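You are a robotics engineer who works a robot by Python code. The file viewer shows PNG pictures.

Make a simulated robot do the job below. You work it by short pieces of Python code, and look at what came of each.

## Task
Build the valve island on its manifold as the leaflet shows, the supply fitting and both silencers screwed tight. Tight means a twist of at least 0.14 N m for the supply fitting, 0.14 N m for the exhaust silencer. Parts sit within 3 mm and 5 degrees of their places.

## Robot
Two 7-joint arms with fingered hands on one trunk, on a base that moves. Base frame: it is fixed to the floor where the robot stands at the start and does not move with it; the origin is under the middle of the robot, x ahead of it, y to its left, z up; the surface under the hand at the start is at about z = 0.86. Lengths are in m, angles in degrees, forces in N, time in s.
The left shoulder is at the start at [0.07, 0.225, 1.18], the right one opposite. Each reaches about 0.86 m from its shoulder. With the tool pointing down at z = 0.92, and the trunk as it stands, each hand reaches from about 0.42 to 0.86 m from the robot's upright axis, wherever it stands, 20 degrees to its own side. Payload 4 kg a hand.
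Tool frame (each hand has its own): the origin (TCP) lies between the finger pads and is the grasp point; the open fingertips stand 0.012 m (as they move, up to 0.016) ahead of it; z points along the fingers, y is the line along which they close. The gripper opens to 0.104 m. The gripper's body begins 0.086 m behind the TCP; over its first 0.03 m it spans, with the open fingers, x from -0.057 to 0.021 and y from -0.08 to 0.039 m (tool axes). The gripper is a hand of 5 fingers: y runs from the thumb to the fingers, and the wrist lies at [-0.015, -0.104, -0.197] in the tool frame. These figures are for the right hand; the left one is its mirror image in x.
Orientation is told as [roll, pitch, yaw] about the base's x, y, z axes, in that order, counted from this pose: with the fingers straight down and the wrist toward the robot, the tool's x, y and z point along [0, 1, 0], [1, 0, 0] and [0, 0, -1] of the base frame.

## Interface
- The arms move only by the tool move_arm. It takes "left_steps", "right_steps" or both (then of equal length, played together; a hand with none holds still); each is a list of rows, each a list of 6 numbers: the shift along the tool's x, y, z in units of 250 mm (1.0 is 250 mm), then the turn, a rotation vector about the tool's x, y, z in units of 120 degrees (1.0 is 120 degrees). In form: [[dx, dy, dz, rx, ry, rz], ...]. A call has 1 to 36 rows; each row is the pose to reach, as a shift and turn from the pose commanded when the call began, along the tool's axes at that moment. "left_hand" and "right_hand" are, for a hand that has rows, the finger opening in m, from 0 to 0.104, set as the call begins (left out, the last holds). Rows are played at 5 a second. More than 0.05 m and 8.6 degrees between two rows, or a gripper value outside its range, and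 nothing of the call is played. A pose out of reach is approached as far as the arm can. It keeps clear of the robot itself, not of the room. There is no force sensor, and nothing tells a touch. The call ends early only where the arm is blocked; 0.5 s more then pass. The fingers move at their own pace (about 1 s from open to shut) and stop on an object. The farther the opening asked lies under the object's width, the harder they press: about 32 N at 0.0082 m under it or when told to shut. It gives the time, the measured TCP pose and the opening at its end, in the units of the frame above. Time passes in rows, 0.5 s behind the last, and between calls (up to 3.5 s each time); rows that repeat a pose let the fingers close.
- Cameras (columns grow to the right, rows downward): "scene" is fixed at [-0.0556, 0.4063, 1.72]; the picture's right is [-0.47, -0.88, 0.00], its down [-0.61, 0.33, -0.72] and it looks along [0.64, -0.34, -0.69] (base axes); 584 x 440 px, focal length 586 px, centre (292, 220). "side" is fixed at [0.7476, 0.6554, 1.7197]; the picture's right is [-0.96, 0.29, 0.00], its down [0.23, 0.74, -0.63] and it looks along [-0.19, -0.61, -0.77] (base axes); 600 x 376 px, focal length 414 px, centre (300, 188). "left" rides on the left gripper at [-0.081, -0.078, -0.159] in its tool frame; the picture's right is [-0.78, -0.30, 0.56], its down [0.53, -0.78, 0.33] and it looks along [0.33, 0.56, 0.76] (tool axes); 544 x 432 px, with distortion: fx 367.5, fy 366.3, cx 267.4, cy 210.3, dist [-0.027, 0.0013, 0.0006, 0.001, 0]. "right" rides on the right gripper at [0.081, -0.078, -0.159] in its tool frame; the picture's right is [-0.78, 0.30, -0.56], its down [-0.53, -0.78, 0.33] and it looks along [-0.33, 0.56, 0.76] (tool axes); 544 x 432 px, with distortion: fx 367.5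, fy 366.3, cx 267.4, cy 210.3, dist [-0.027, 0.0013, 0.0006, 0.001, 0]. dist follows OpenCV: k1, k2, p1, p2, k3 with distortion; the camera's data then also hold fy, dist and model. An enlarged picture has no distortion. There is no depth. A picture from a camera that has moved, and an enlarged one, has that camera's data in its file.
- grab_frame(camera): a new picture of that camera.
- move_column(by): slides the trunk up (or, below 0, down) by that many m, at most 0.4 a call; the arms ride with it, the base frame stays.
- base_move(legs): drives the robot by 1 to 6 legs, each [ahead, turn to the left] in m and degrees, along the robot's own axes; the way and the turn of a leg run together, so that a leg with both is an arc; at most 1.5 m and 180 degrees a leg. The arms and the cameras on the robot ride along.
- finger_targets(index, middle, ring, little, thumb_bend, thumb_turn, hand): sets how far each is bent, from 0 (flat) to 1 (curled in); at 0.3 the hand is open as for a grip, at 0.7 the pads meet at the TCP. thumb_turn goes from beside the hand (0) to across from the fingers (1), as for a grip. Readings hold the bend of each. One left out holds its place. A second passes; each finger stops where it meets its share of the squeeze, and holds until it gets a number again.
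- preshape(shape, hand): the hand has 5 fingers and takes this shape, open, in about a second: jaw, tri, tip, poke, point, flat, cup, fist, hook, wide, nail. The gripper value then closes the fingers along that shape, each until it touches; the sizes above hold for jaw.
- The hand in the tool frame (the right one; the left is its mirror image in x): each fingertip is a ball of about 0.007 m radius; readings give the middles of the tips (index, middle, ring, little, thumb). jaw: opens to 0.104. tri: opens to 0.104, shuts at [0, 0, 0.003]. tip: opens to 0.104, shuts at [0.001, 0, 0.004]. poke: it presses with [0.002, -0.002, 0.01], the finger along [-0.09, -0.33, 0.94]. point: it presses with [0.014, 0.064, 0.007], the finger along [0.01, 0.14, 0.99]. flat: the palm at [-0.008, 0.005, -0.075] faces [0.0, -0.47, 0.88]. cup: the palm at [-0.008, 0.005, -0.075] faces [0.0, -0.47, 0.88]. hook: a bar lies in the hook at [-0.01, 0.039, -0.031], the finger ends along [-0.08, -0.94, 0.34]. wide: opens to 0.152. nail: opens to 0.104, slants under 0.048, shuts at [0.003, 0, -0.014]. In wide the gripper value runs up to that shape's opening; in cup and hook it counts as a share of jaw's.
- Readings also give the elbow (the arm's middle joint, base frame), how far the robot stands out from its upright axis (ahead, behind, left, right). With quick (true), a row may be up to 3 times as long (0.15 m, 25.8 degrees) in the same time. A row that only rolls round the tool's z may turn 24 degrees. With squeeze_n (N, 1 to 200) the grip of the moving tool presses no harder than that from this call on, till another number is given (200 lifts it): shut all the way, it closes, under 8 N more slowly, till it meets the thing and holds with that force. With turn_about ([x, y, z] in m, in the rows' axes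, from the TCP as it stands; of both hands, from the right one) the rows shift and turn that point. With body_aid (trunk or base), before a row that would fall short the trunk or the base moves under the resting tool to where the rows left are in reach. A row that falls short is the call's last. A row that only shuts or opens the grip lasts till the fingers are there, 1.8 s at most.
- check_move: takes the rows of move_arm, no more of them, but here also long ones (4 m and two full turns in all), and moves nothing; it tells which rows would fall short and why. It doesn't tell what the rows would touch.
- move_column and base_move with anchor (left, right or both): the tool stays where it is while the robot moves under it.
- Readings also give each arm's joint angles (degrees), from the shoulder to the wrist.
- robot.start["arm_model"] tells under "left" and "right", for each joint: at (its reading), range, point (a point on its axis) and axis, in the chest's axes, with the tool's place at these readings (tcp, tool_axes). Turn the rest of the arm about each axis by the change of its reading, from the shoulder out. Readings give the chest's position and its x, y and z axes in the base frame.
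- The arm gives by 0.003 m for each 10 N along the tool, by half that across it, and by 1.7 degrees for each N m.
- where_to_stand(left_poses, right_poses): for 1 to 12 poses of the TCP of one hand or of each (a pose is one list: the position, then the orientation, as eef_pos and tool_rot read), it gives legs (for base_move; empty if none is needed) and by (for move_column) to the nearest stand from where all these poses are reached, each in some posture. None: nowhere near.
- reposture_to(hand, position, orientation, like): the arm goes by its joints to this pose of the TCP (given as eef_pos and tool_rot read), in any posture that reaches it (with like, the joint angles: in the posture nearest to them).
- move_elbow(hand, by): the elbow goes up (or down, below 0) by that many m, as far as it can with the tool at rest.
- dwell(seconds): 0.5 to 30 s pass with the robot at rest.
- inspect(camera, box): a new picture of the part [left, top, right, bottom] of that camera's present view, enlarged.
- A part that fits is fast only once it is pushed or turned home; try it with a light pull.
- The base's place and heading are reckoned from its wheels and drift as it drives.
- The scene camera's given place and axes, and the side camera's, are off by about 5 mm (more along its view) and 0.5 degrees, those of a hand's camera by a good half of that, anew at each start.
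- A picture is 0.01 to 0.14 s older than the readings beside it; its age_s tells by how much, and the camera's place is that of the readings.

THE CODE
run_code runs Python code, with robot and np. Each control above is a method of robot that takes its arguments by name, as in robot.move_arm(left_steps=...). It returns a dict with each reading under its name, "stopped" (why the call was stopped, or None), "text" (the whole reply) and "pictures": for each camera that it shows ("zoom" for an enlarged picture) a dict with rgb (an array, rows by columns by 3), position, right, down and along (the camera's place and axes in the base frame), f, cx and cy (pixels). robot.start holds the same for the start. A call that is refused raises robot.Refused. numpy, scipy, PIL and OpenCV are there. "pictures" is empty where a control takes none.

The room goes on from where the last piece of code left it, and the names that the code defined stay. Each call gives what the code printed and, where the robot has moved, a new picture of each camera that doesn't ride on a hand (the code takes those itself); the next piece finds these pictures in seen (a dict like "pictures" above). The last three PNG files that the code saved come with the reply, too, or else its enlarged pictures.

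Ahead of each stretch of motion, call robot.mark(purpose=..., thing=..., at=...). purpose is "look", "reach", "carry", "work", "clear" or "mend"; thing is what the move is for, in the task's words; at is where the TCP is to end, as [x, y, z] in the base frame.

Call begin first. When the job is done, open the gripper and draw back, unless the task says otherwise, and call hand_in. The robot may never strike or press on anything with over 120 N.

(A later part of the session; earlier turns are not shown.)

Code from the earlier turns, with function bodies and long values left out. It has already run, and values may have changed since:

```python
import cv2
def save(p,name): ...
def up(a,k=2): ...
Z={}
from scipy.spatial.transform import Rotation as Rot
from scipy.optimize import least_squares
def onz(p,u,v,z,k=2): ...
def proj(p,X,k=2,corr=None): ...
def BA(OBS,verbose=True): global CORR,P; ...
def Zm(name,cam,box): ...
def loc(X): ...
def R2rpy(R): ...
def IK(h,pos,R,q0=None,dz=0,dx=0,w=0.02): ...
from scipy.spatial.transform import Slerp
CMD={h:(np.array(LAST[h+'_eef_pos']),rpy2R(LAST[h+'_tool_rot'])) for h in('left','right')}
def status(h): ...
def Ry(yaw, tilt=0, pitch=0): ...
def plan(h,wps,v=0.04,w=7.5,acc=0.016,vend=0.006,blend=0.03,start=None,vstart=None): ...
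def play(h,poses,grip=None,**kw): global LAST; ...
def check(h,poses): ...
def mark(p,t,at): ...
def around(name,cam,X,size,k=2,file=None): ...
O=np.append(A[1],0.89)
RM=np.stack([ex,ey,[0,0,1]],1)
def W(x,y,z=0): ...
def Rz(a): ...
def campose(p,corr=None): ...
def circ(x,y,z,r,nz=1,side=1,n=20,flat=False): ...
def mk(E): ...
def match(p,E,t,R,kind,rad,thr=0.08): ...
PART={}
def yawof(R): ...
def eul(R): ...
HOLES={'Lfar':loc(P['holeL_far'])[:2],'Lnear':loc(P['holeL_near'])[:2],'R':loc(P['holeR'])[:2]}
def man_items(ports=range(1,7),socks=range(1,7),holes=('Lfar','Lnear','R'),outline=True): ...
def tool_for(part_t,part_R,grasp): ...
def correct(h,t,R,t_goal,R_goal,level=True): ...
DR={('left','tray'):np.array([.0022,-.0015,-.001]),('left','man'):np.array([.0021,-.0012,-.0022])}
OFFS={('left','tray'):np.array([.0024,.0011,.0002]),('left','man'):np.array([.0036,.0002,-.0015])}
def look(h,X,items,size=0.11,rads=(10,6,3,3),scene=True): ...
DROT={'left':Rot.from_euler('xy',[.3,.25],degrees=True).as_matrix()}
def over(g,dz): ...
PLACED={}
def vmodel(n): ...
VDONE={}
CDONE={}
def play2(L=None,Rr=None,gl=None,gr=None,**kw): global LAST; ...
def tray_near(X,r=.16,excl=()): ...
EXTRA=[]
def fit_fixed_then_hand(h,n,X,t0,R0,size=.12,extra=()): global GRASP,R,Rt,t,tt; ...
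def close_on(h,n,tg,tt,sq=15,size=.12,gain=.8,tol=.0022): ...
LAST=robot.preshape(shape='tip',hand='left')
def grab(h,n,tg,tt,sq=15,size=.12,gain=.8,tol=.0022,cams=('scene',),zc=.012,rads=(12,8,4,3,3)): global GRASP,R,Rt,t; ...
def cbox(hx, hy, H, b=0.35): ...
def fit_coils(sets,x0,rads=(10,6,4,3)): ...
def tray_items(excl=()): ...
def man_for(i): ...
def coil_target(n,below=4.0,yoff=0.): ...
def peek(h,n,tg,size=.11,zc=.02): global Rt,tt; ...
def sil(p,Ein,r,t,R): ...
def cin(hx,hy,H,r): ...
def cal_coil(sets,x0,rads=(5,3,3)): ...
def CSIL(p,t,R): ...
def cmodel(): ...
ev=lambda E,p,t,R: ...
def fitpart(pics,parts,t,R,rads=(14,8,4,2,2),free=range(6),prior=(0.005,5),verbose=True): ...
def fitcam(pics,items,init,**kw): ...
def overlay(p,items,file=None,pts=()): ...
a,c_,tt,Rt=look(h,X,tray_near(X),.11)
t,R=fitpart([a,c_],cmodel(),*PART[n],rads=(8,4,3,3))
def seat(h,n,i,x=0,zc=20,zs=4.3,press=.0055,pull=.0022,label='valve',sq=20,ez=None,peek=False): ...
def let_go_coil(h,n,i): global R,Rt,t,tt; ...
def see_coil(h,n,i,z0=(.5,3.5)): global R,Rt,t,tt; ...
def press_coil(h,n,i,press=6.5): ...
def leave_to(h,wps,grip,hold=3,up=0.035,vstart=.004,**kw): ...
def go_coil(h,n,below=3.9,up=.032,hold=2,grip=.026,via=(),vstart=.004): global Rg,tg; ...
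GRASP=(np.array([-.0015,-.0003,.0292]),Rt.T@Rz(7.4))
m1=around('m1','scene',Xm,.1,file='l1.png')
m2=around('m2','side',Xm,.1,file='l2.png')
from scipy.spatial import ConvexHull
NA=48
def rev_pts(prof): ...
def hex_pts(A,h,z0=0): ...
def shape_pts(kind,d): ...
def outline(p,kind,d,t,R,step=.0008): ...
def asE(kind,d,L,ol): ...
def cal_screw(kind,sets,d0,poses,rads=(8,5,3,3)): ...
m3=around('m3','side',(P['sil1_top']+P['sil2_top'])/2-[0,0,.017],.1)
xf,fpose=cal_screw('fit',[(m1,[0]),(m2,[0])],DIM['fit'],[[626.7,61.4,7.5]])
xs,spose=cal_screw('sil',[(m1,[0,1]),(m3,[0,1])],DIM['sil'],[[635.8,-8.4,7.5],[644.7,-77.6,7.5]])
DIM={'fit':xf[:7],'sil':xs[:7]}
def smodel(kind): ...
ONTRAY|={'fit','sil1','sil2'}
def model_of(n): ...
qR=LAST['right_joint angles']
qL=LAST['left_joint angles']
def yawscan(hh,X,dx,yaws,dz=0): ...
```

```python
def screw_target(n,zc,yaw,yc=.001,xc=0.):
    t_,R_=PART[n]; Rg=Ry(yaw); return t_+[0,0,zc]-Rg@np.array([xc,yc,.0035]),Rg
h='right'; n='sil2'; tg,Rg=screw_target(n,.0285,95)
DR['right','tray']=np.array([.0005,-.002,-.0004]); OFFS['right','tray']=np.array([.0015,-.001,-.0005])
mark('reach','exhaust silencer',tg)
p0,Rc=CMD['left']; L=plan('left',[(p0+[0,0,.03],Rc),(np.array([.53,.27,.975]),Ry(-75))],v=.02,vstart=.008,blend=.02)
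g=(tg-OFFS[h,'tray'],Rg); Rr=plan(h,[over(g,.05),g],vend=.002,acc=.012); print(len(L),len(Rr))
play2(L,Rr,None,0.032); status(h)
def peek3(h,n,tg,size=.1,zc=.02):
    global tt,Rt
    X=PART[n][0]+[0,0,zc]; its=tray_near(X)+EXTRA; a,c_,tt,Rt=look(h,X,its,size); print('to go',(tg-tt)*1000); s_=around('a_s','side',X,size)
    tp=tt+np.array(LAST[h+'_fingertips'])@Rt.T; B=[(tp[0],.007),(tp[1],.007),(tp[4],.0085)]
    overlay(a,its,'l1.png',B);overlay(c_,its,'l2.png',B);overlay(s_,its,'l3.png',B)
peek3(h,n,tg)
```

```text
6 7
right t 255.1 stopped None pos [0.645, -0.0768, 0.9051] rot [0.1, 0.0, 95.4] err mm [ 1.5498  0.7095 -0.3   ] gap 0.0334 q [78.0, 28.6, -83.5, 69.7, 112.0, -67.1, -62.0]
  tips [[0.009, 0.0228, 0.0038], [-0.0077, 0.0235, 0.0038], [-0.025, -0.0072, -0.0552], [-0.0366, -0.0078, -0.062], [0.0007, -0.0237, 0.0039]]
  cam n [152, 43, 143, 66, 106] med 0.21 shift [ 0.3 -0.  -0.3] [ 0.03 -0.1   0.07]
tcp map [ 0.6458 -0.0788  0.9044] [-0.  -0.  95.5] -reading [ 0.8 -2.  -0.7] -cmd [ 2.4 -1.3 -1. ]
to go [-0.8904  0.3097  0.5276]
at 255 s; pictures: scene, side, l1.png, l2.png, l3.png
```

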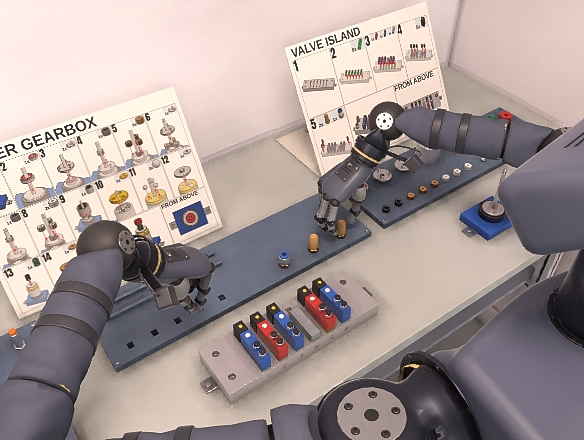

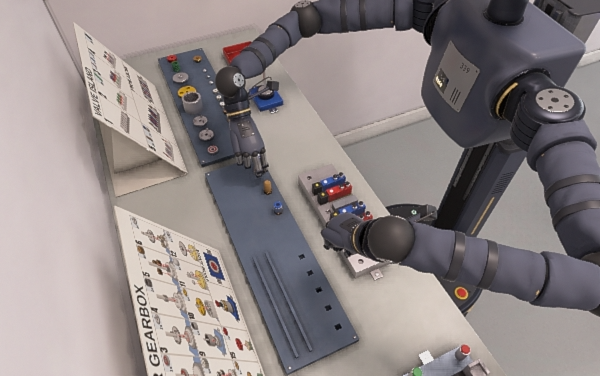

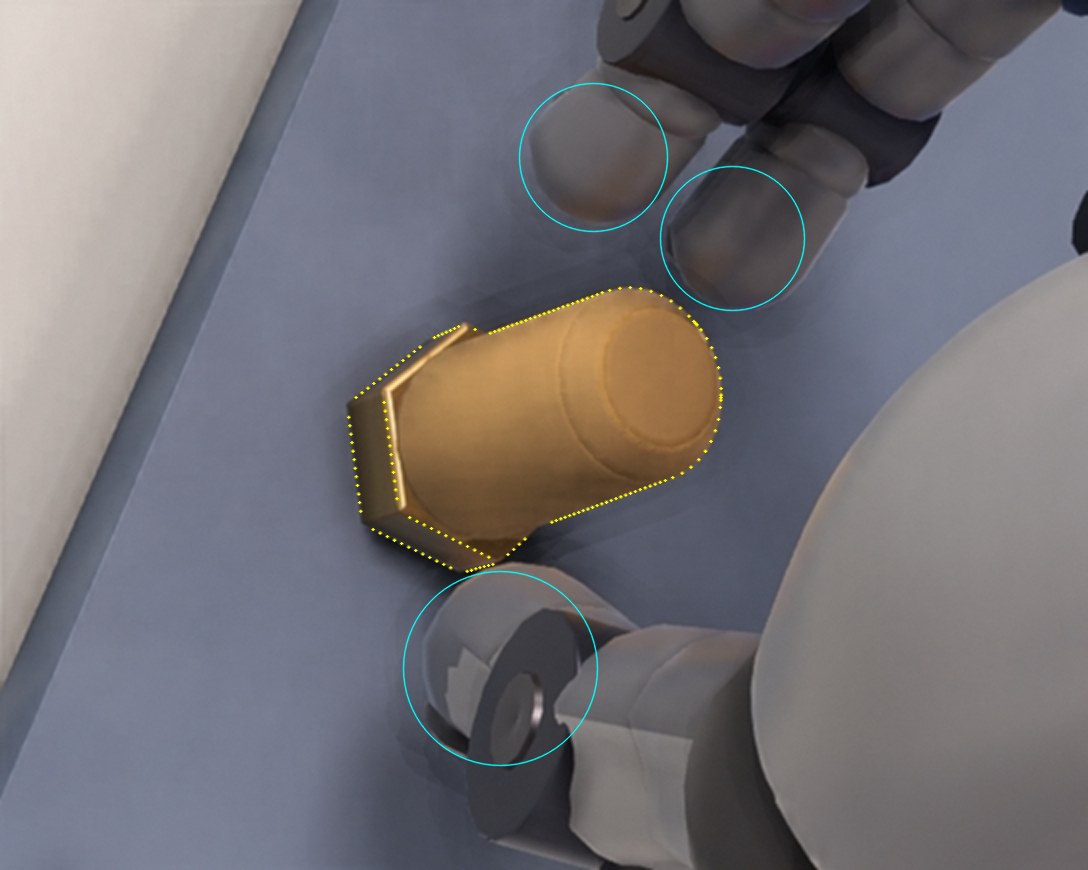

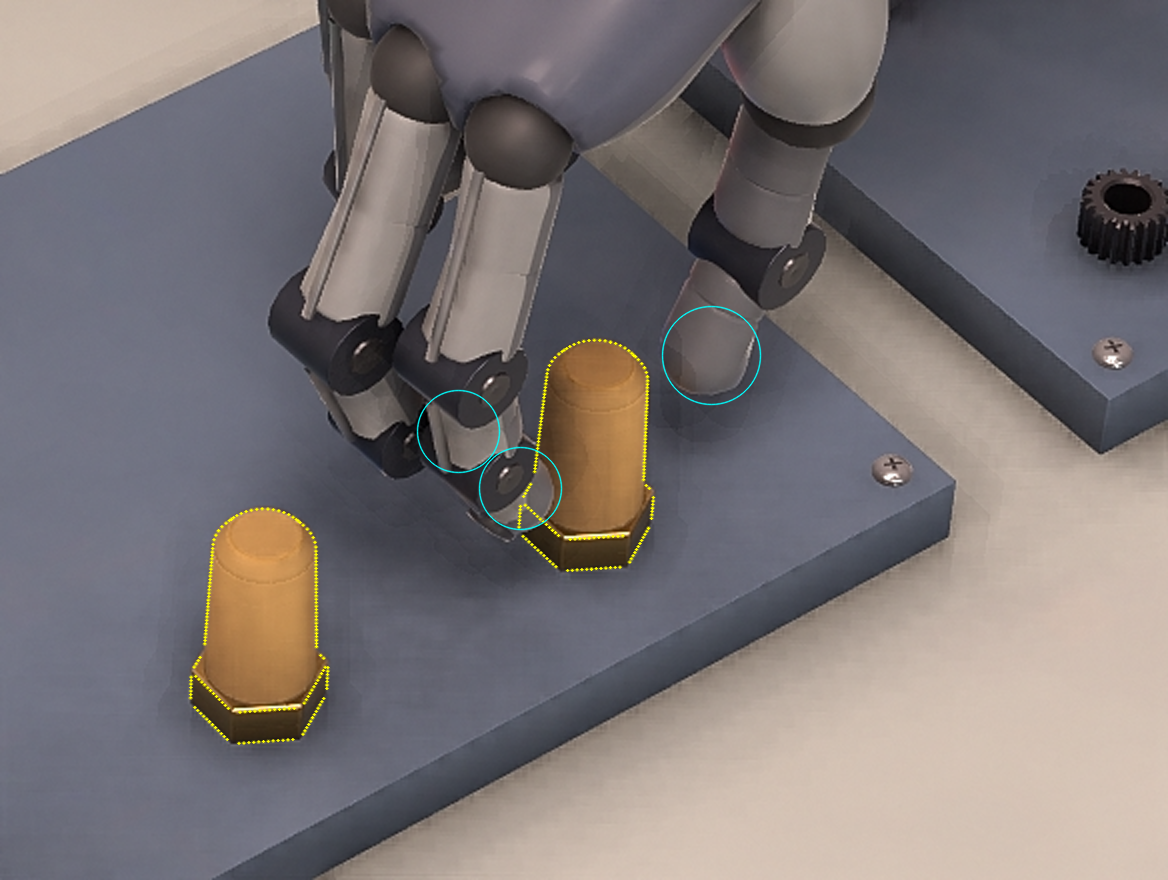

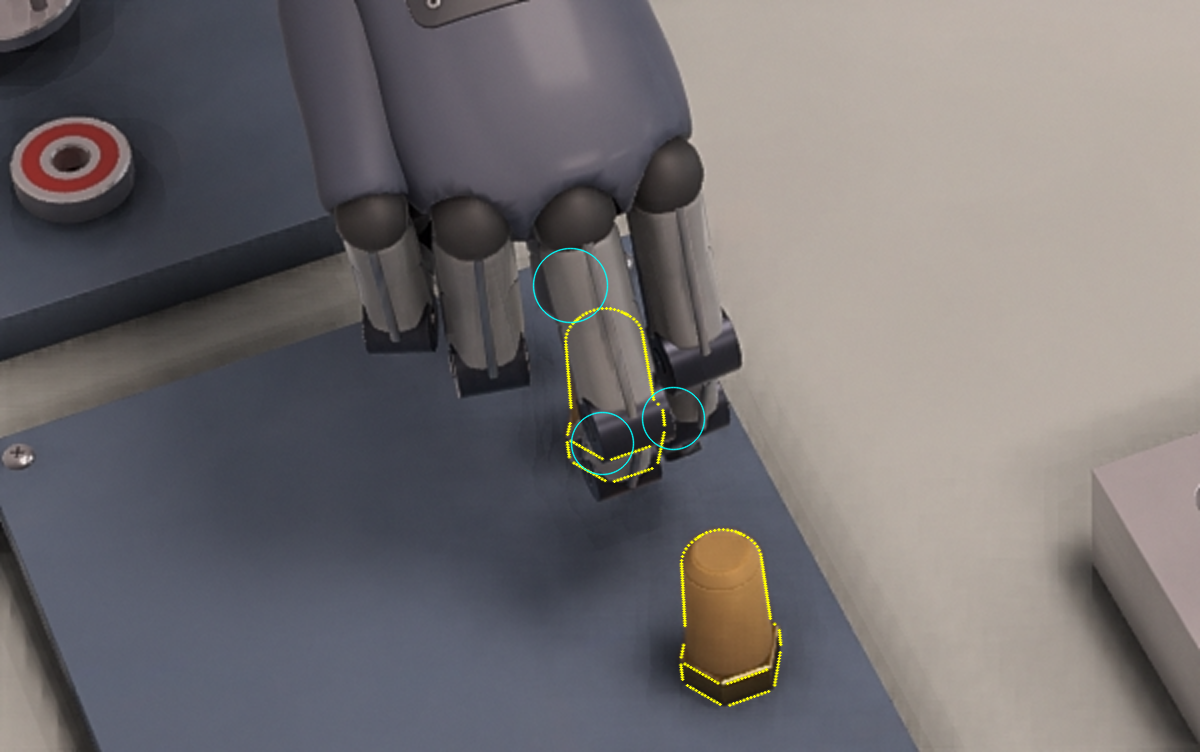

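```python
grab(h,n,tg,tt,sq=20,zc=.02,size=.1,tol=.002,rads=(8,4,3,3))
```

```text
right t 256.6 stopped None pos [0.6451, -0.0767, 0.9054] rot [0.2, 0.1, 95.2] err mm [1.6498 0.8095 0.    ] gap 0.012 q [78.0, 28.7, -83.5, 69.8, 112.0, -67.1, -62.0]
  tips [[0.0093, 0.0111, 0.0037], [-0.0088, 0.0088, 0.0032], [-0.025, -0.0076, -0.0555], [-0.0359, -0.0074, -0.0629], [-0.0002, -0.015, 0.0032]]
  cam n [46, 67, 112] med 0.17 shift [ 0.2  0.2 -0.2] [-0.01 -0.04  0.13]
tcp map [ 0.6459 -0.0785  0.9047] [ 0.2  0.1 95.3] -reading [ 0.8 -1.8 -0.7] -cmd [ 2.5 -1.  -0.7]
  fit n [140, 153] med 0.27 bias [0. 0.]
[ 0.6446 -0.0781  0.8734] [ 1.1729 -1.2153  9.8727] moved [-0.2425 -0.6309  0.4585] in tool [ 1.1816  0.5517 31.348 ]
at 257 s; pictures: scene, side, l1.png, l2.png
```

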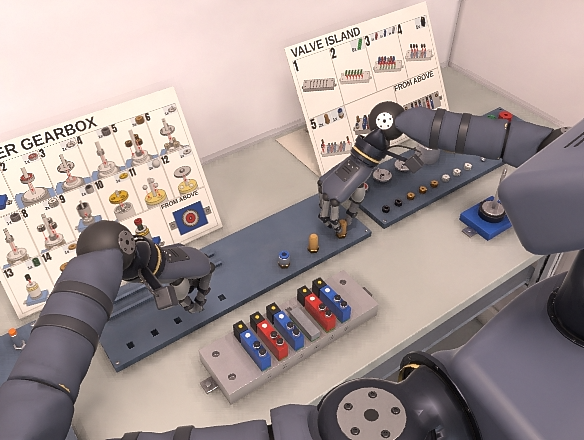

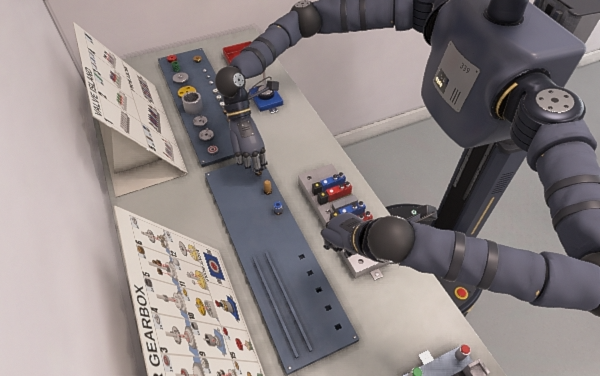

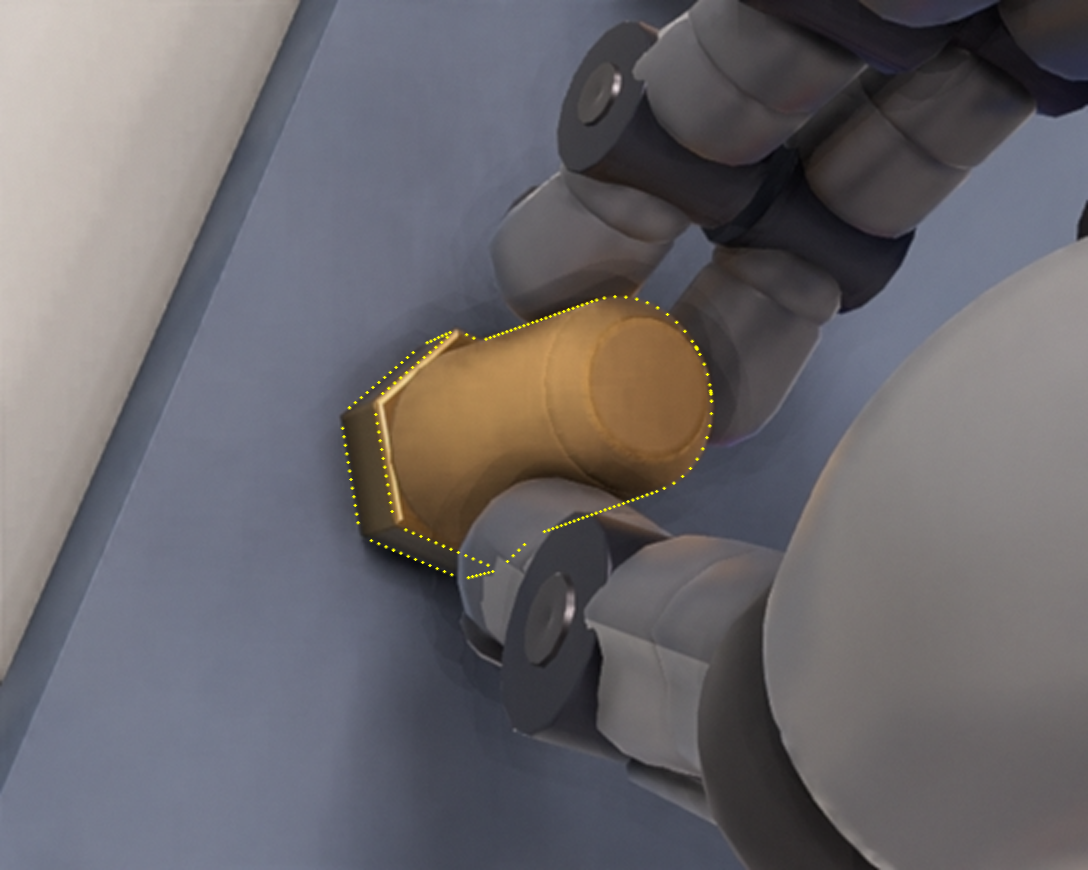

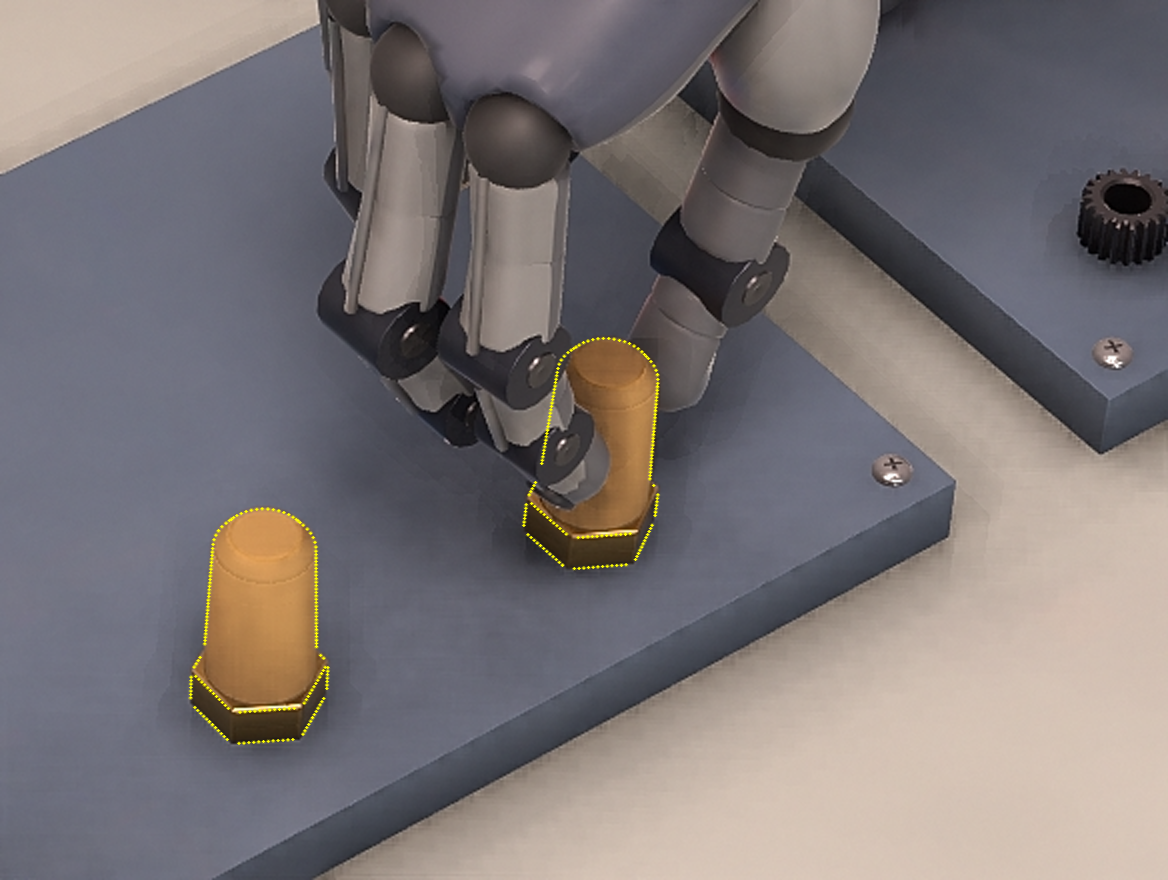

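```python
SDONE={}
def man_all(excl=None):
    it=man_items(ports=[],socks=[4],holes=[k for k in HOLES if k not in SDONE and k!=excl])
    for k,n_ in VDONE.items(): it+=[(E,kk)+PLACED[f'V{k}'] for E,kk in vmodel(n_)]
    for k in CDONE: it+=[(E,kk)+PLACED[f'C{k}'] for E,kk in cmodel()]
    for k,n_ in SDONE.items(): it+=[(E,kk)+PLACED[k] for E,kk in model_of(n_)]
    return it
def HW(k,z=0): return W(*HOLES[k],z)
def see_s(h,n,k,cams=('scene','side'),size=.1,rads=(14,9,5,3,3),init=None):
    global t,R,GRASP,tt,Rt
    X=HW(k,22); a,c_,tt,Rt=look(h,X,man_all(k),size); s_=around('a_s','side',X,size); pics=[a]+[{'scene':c_,'side':s_}[c] for c in cams]
    t0,R0=init or (tt+Rt@GRASP[0],Rt@GRASP[1])
    t,R=fitpart(pics,model_of(n),t0,R0,rads=rads); g=(Rt.T@(t-tt),Rt.T@R)
    ax=RM.T@R[:,2]; print('at',loc(t)-[*HOLES[k],0],'lean x,y',np.degrees(ax[:2]),'hex',round(yawof(R),1),'| in tool',g[0]*1000,'change',(g[0]-GRASP[0])*1000,np.degrees(Rot.from_matrix(g[1]@GRASP[1].T).as_rotvec())); GRASP=g
    its=[(E,kk,t,R) for E,kk in model_of(n)]+[(mk(circ(*HOLES[k],0,6.45,flat=True,n=30)),'dark',O,RM)]
    for j,p in enumerate([a,c_,s_]): overlay(p,its,'l%d.png'%(j+1))
def carry_s(h,n,k,yaw,zh=13,ztravel=.93,label='exhaust silencer',via=(),v=.038,see=True,**kw):
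    p0,Rc=CMD[h]; Rp=Rz(yawof(R)+yaw-R2rpy(Rc)[2])
    tg,Rg=tool_for(HW(k,zh),Rp,GRASP); Rg=DROT[h].T@Rg; g=tg-OFFS[h,'man']
    mark('carry',label,tg-[0,0,(zh-6)/1000])
    up_=ztravel-PART[n][0][2]; dn=ztravel-HW(k,zh)[2]
    ps=plan(h,[(p0+[0,0,up_],Rc)]+list(via)+[(g+[0,0,max(dn,.03)],Rg),(g,Rg)],v=v,vend=.002,acc=.012,vstart=.003,blend=.022,w=8.2)
    c=check(h,ps); assert c.startswith('every row'),c
    play(h,ps); status(h)
    if see: see_s(h,n,k,**kw)
OFFS['right','man']=np.array([.0004,-.001,-.0006])
carry_s(h,n,'R',155,ztravel=.925)
```

```text
right t 259.9 stopped None pos [0.5242, -0.006, 0.9346] rot [1.3, 1.3, 155.7] err mm [-0.0546 -1.0075 -0.3179] gap 0.0043 q [81.4, 14.2, -84.9, 74.2, 116.6, -95.0, -93.8]
  tips [[0.0086, 0.0132, 0.0046], [-0.008, 0.0013, 0.0021], [-0.0258, -0.0054, -0.0652], [-0.0359, -0.0054, -0.0698], [0.0011, -0.0111, 0.0022]]
  cam n [35, 38, 22, 39, 15, 23, 40, 55, 74] med 0.24 shift [ 3.3 -0.   0.2] [-0.   -0.05  0.04]
tcp map [ 0.5277 -0.0078  0.9344] [  1.3   1.3 155.7] -reading [ 3.5 -1.8 -0.2] -cmd [ 3.4 -2.8 -0.5]
  fit n [121, 102, 111] med 0.63 bias [0. 0. 0.]
at [ 1.9441 -1.9966 11.713 ] lean x,y [-5.4004  0.0882] hex 75.8 | in tool [ 1.4097  1.3989 32.7176] change [0.2281 0.8472 1.3696] [ 4.9317 -2.6707 -5.2944]
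at 260 s; pictures: scene, side, l1.png, l2.png, l3.png
```

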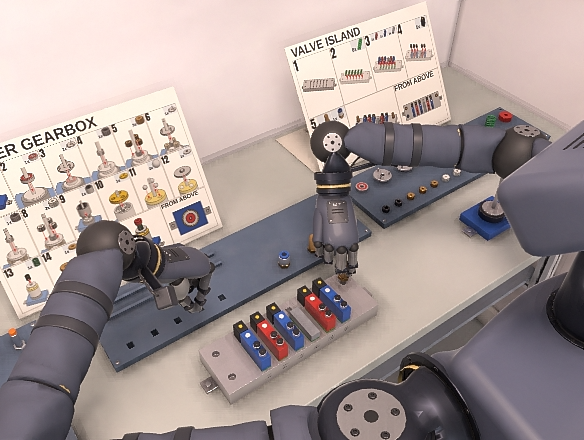

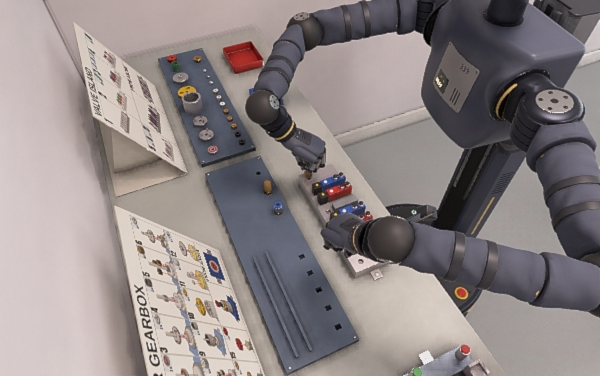

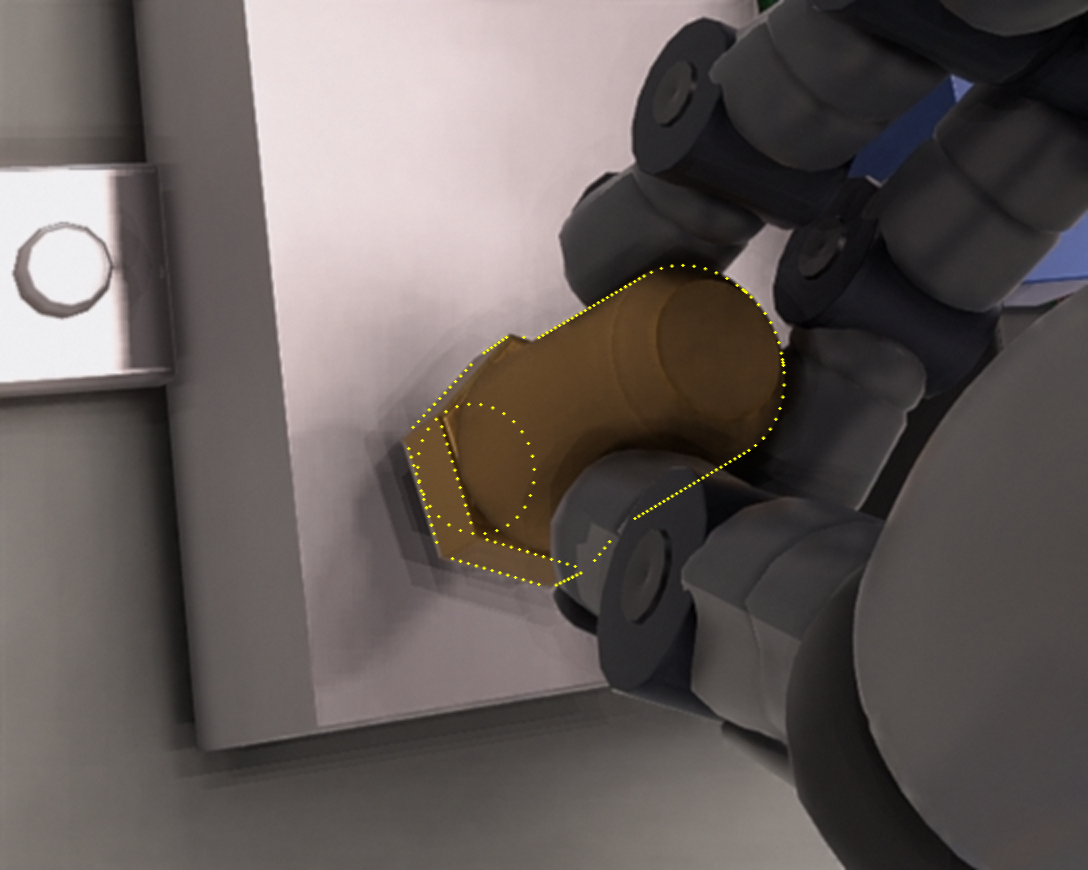

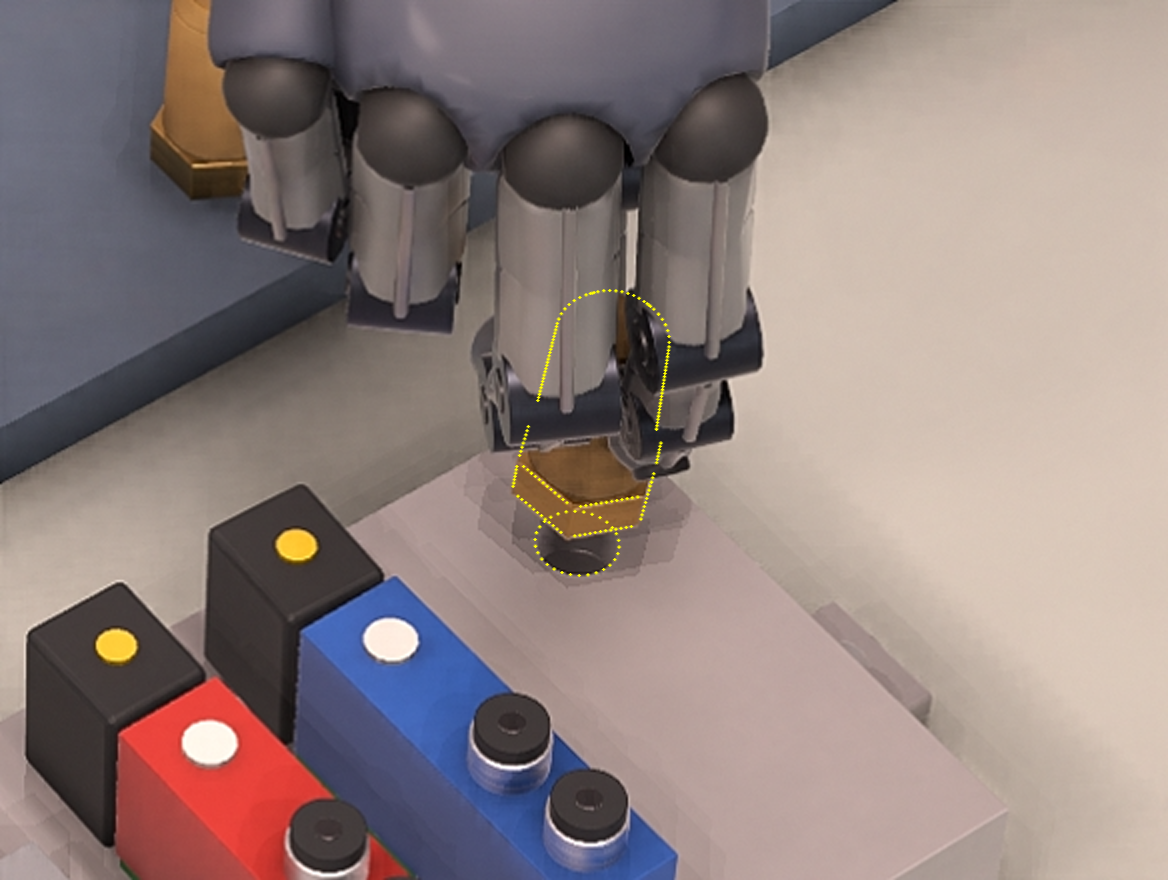

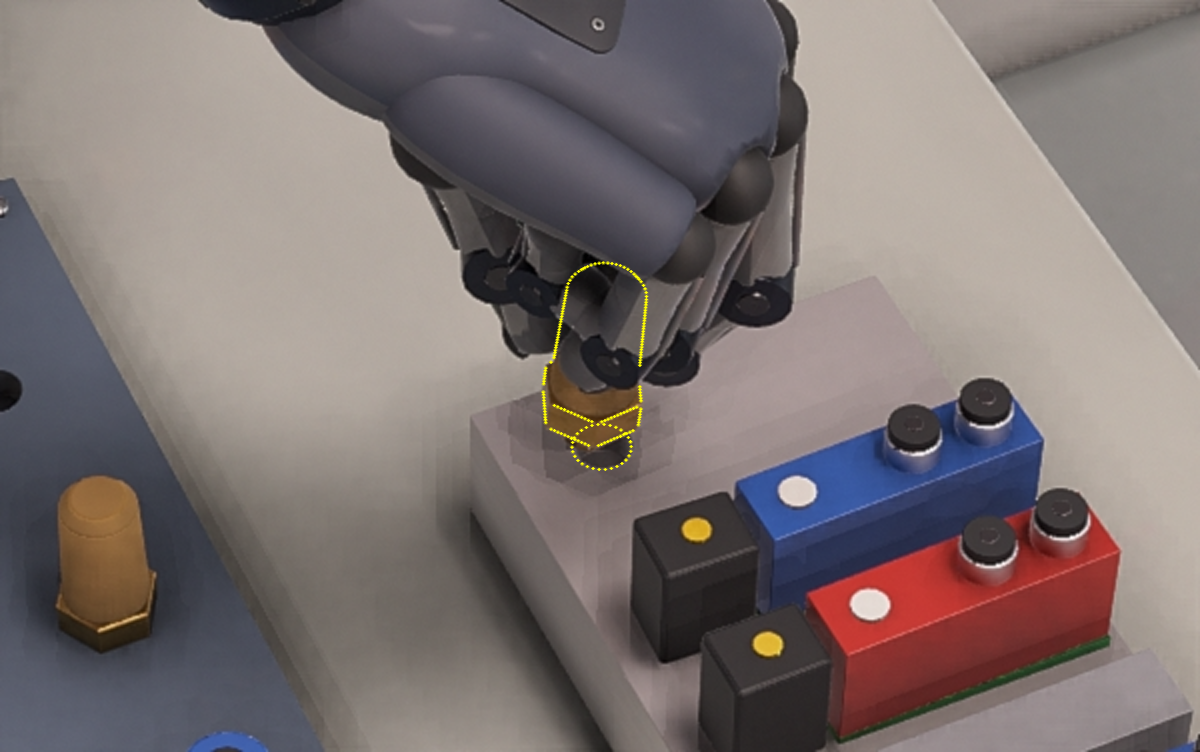

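```python
b=Zm('b','right',[0,0,544,432]); b['pose']=Z['a_l']['pose']
overlay(b,man_all('R'),'l1.png')
around('pk','side',PART['sil2'][0],.06,file='l2.png')
print(b['rgb'].shape,b['f'],b['cx'],b['cy'])
```

```text
(435, 544, 3) 358.5 268.0 212.1
at 260 s; pictures: l1.png, l2.png
```

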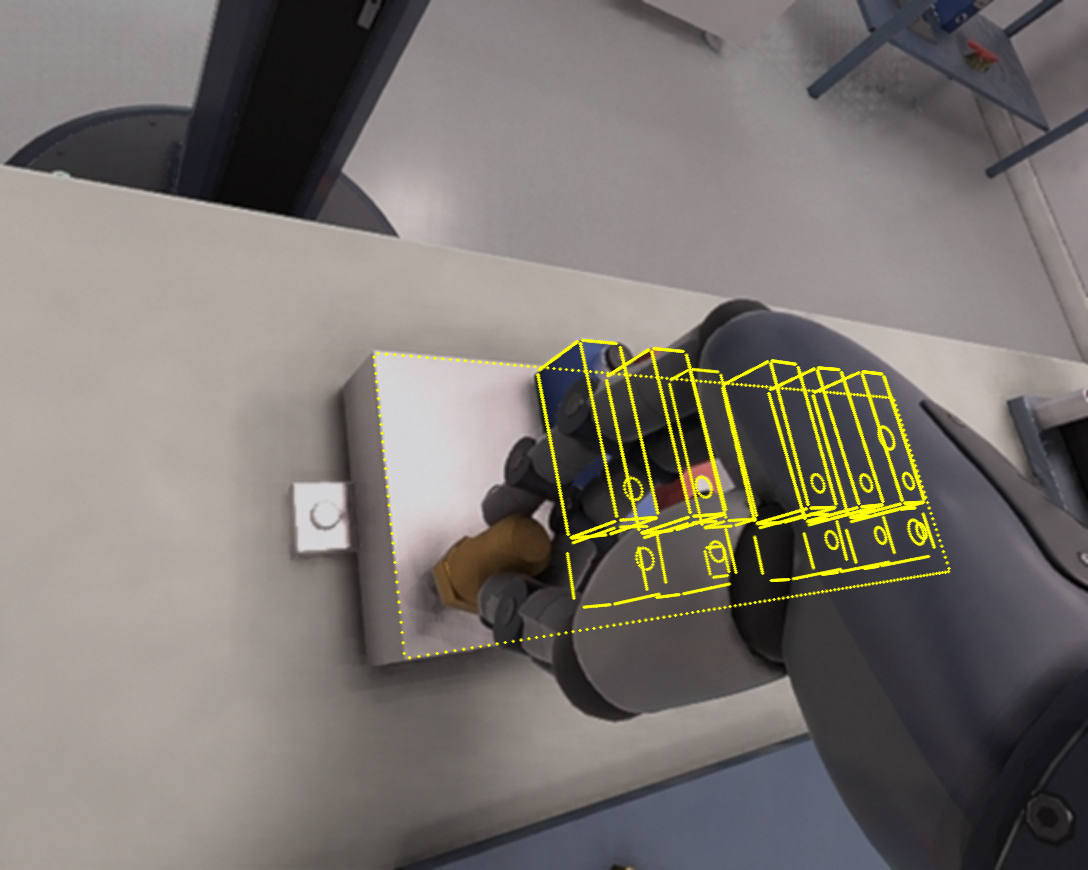

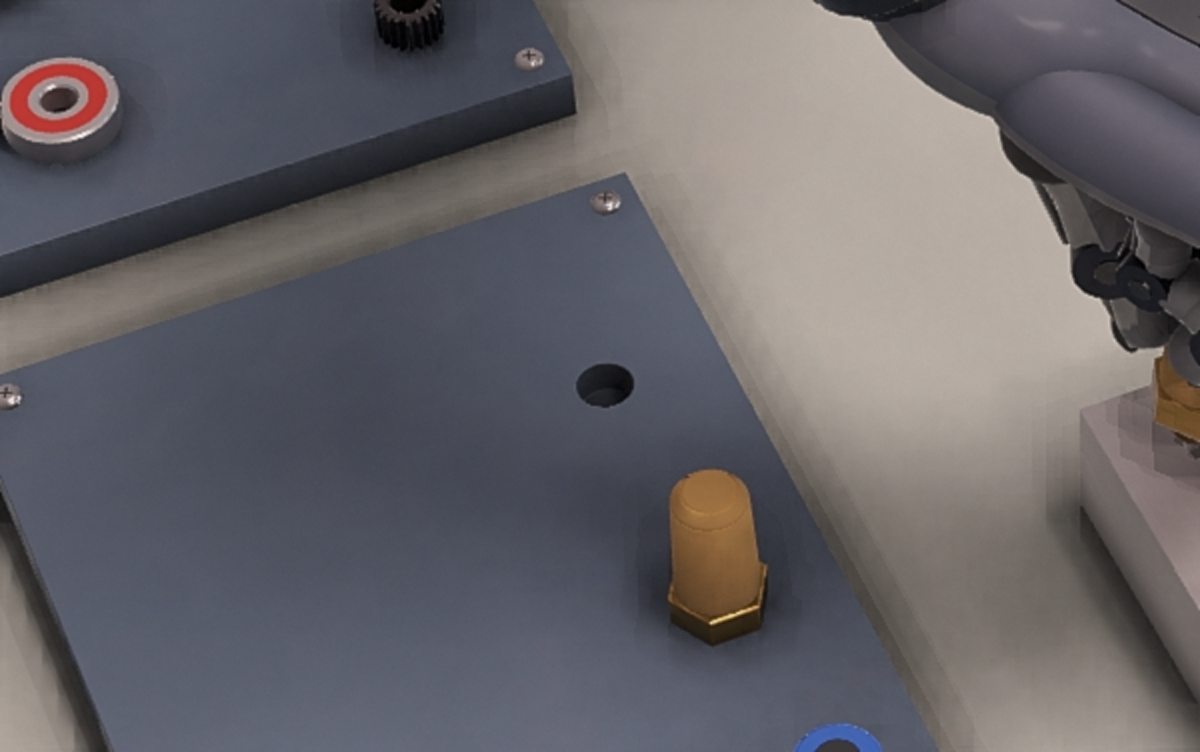

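```python
def upright(R):
    ax=np.cross(R[:,2],[0,0,1.]); return Rot.from_rotvec(ax/np.linalg.norm(ax)*np.arcsin(np.linalg.norm(ax))).as_matrix()@R
def set_s(h,n,k,z,lev=1.,wash=np.zeros(3),zvia=None,step=1.8,**kw):
    Ru=upright(R); Rg=Slerp([0,1],Rot.from_matrix([R,Ru]))(lev).as_matrix()
    goal=HW(k,z)+Rg[:,2]*[1,1,0]*.006-wash; g=correct(h,t,R,goal,Rg); top=t[2]-goal[2]; p0,Rc=CMD[h]
    zv=top if zvia is None else min(top,(zvia-z)/1000); m=int(np.ceil(zv*1000/step))
    ps=[((p0+g[0]+[0,0,top])/2,Slerp([0,1],Rot.from_matrix([Rc,g[1]]))(.5).as_matrix()),(g[0]+[0,0,zv],g[1])]+[(g[0]+[0,0,zz],g[1]) for zz in np.linspace(zv,0,m+1)[1:]]
    c=check(h,ps); assert c.startswith('every row'),c
    play(h,ps); status(h); see_s(h,n,k,**kw)
DR['right','man']=np.array([.0028,-.0018,-.0003])
set_s(h,n,'R',7.8,zvia=10.8)
```

```text
right t 261.2 stopped None pos [0.525, -0.0028, 0.9333] rot [4.0, -3.2, 155.6] err mm [-0.1242  0.1162  2.5949] gap 0.0063 q [80.3, 11.1, -84.6, 67.2, 119.3, -99.1, -95.5]
  tips [[0.0081, 0.0131, 0.0047], [-0.009, 0.0016, 0.0012], [-0.0258, -0.0054, -0.0652], [-0.0359, -0.0054, -0.0698], [0.0002, -0.0123, 0.0022]]
  cam n [36, 10, 48, 23, 43, 20, 31, 40, 60, 83] med 0.22 shift [ 0.7 -0.3 -1.7] [-0.04 -0.04  0.02]
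tcp map [ 0.5285 -0.0049  0.9313] [  4.   -3.1 155.6] -reading [ 3.5 -2.1 -2. ] -cmd [ 3.3 -1.9  0.6]
  fit n [129, 110, 87] med 0.51 bias [0. 0. 0.]
at [ 0.5901 -1.5622  8.8199] lean x,y [0.4804 2.3478] hex 72.2 | in tool [ 3.2149 -0.3057 32.7794] change [ 1.8051 -1.7045  0.0618] [0.4939 2.0565 3.6289]
at 261 s; pictures: scene, side, l1.png, l2.png, l3.png
```

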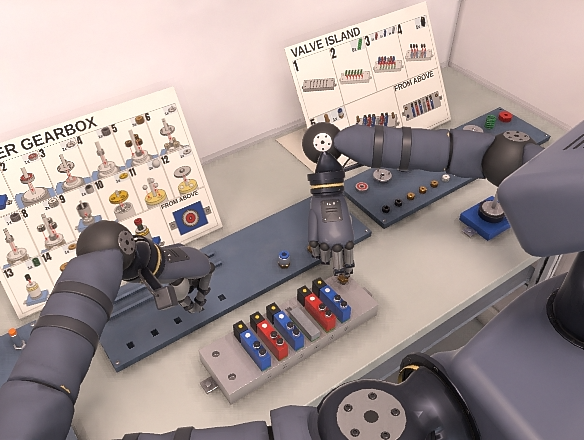

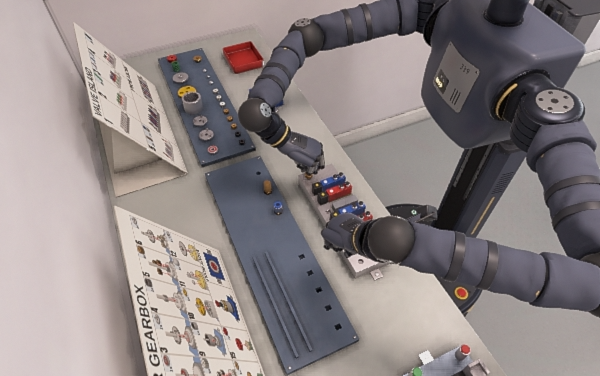

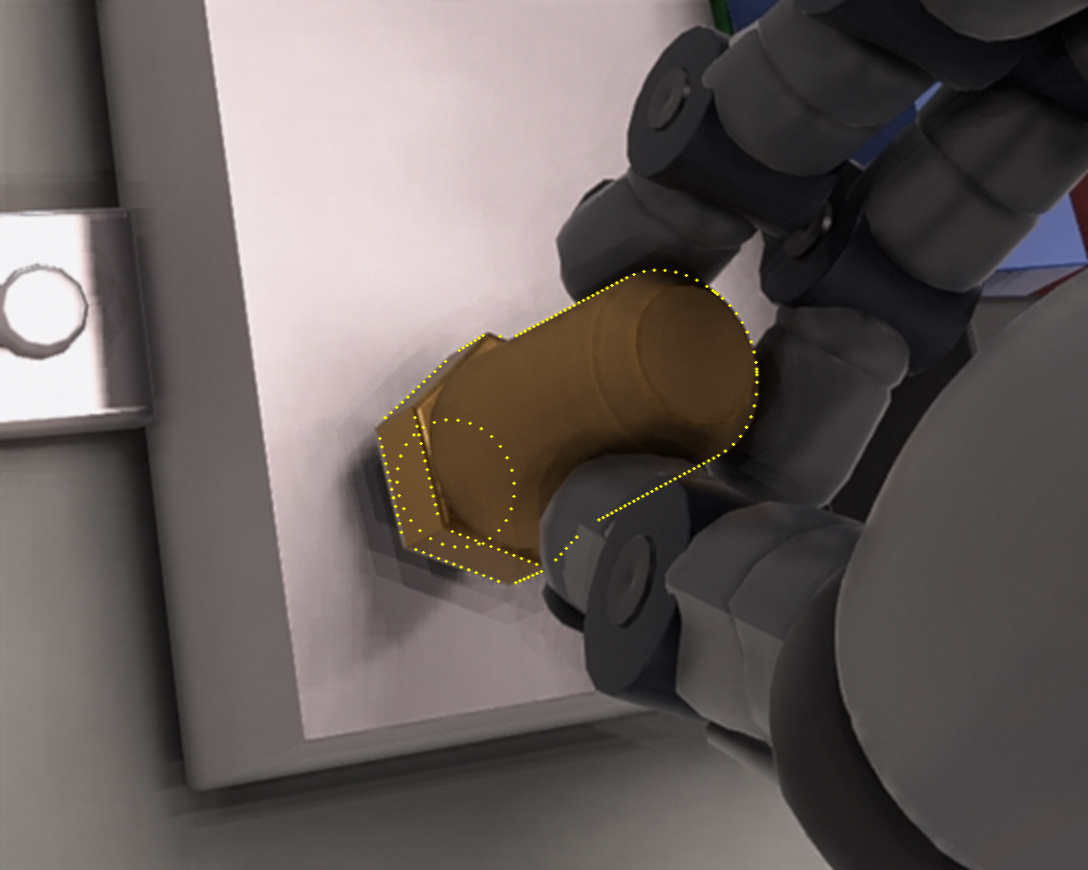

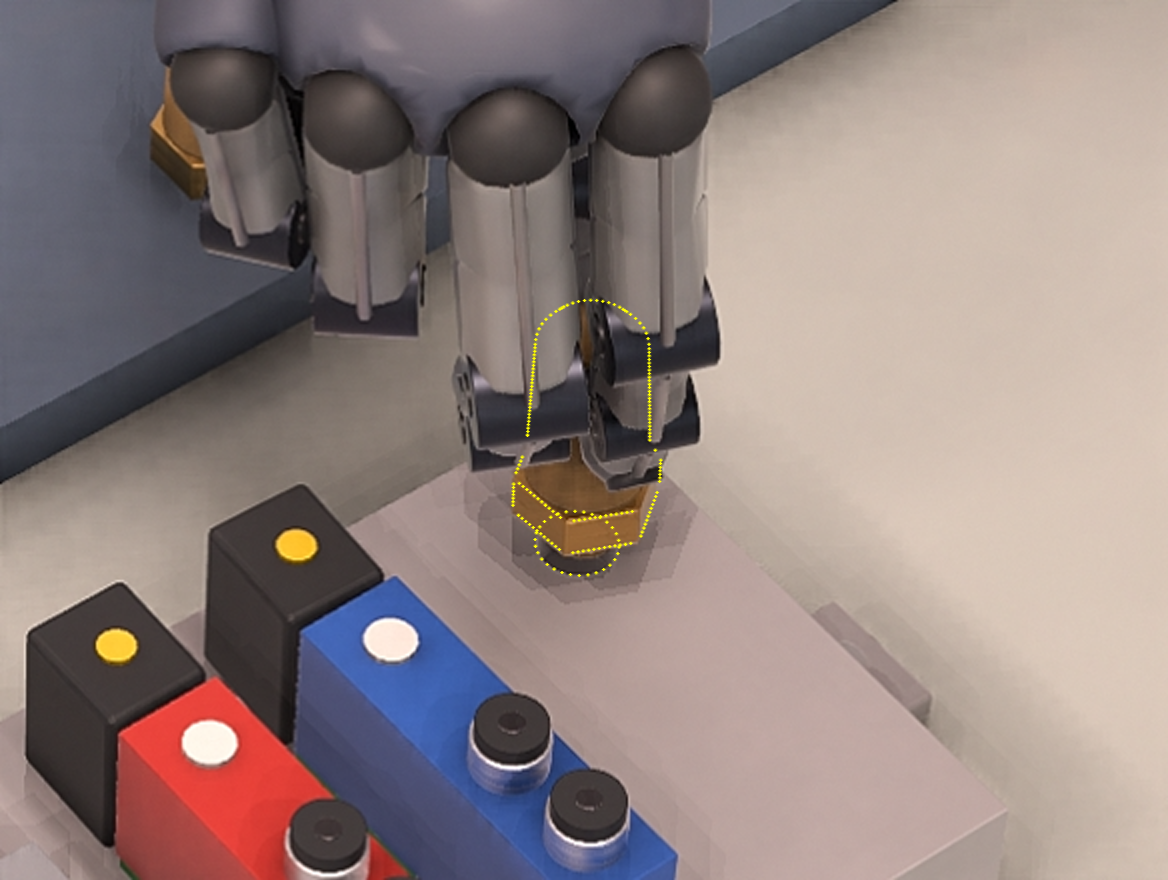

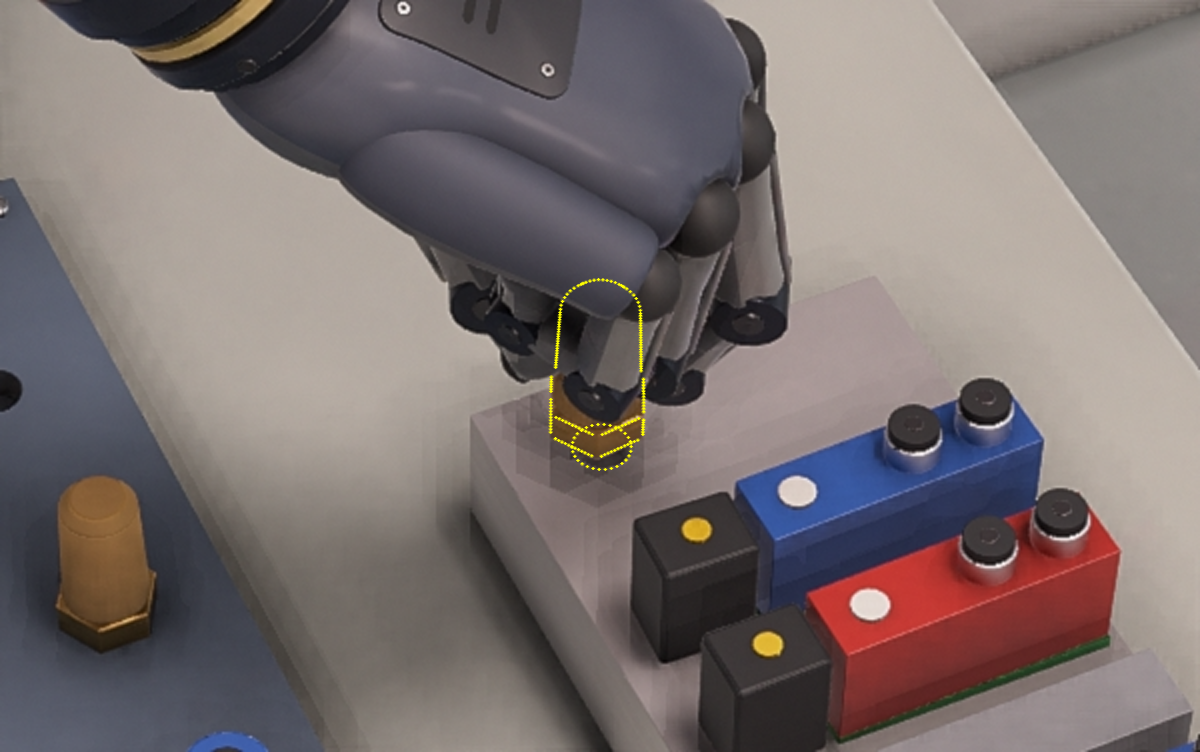

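```python
def boost(p,X,file,half=.018,gam=.55,items=(),k=5):
    u=proj(p,X,1); o,Rc=campose(p); s=int(half*p['f']/((X-o)@Rc[:,2])); x0,y0=max(0,int(u[0])-s),max(0,int(u[1])-s)
    im=p['rgb'][y0:y0+2*s,x0:x0+2*s]; k=max(2,int(800/(2*s))); im=cv2.resize(im,None,fx=k,fy=k,interpolation=cv2.INTER_CUBIC); im=(255*(im/255.)**gam).astype(np.uint8).copy()
    for E,t_,R_ in items:
        for q in proj(p,t_+ev(E,p,t_,R_)[:,:3]@R_.T,1): cv2.circle(im,(int((q[0]-x0+.5)*k),int((q[1]-y0+.5)*k)),1,(255,255,0),-1)
    if file: save(im,file)
    return im
stub=[(mk(circ(0,0,-8.5,5.8,n=30)),t,R)]
boost(Z['a_c'],HW('R',5),'l1.png',items=stub); boost(Z['a_s'],HW('R',5),'l2.png',items=stub)
b=Zm('lf','scene',[300,100,360,160]); save(up(b['rgb']),'l3.png')
```

```text
at 261 s; pictures: l1.png, l2.png, l3.png
```

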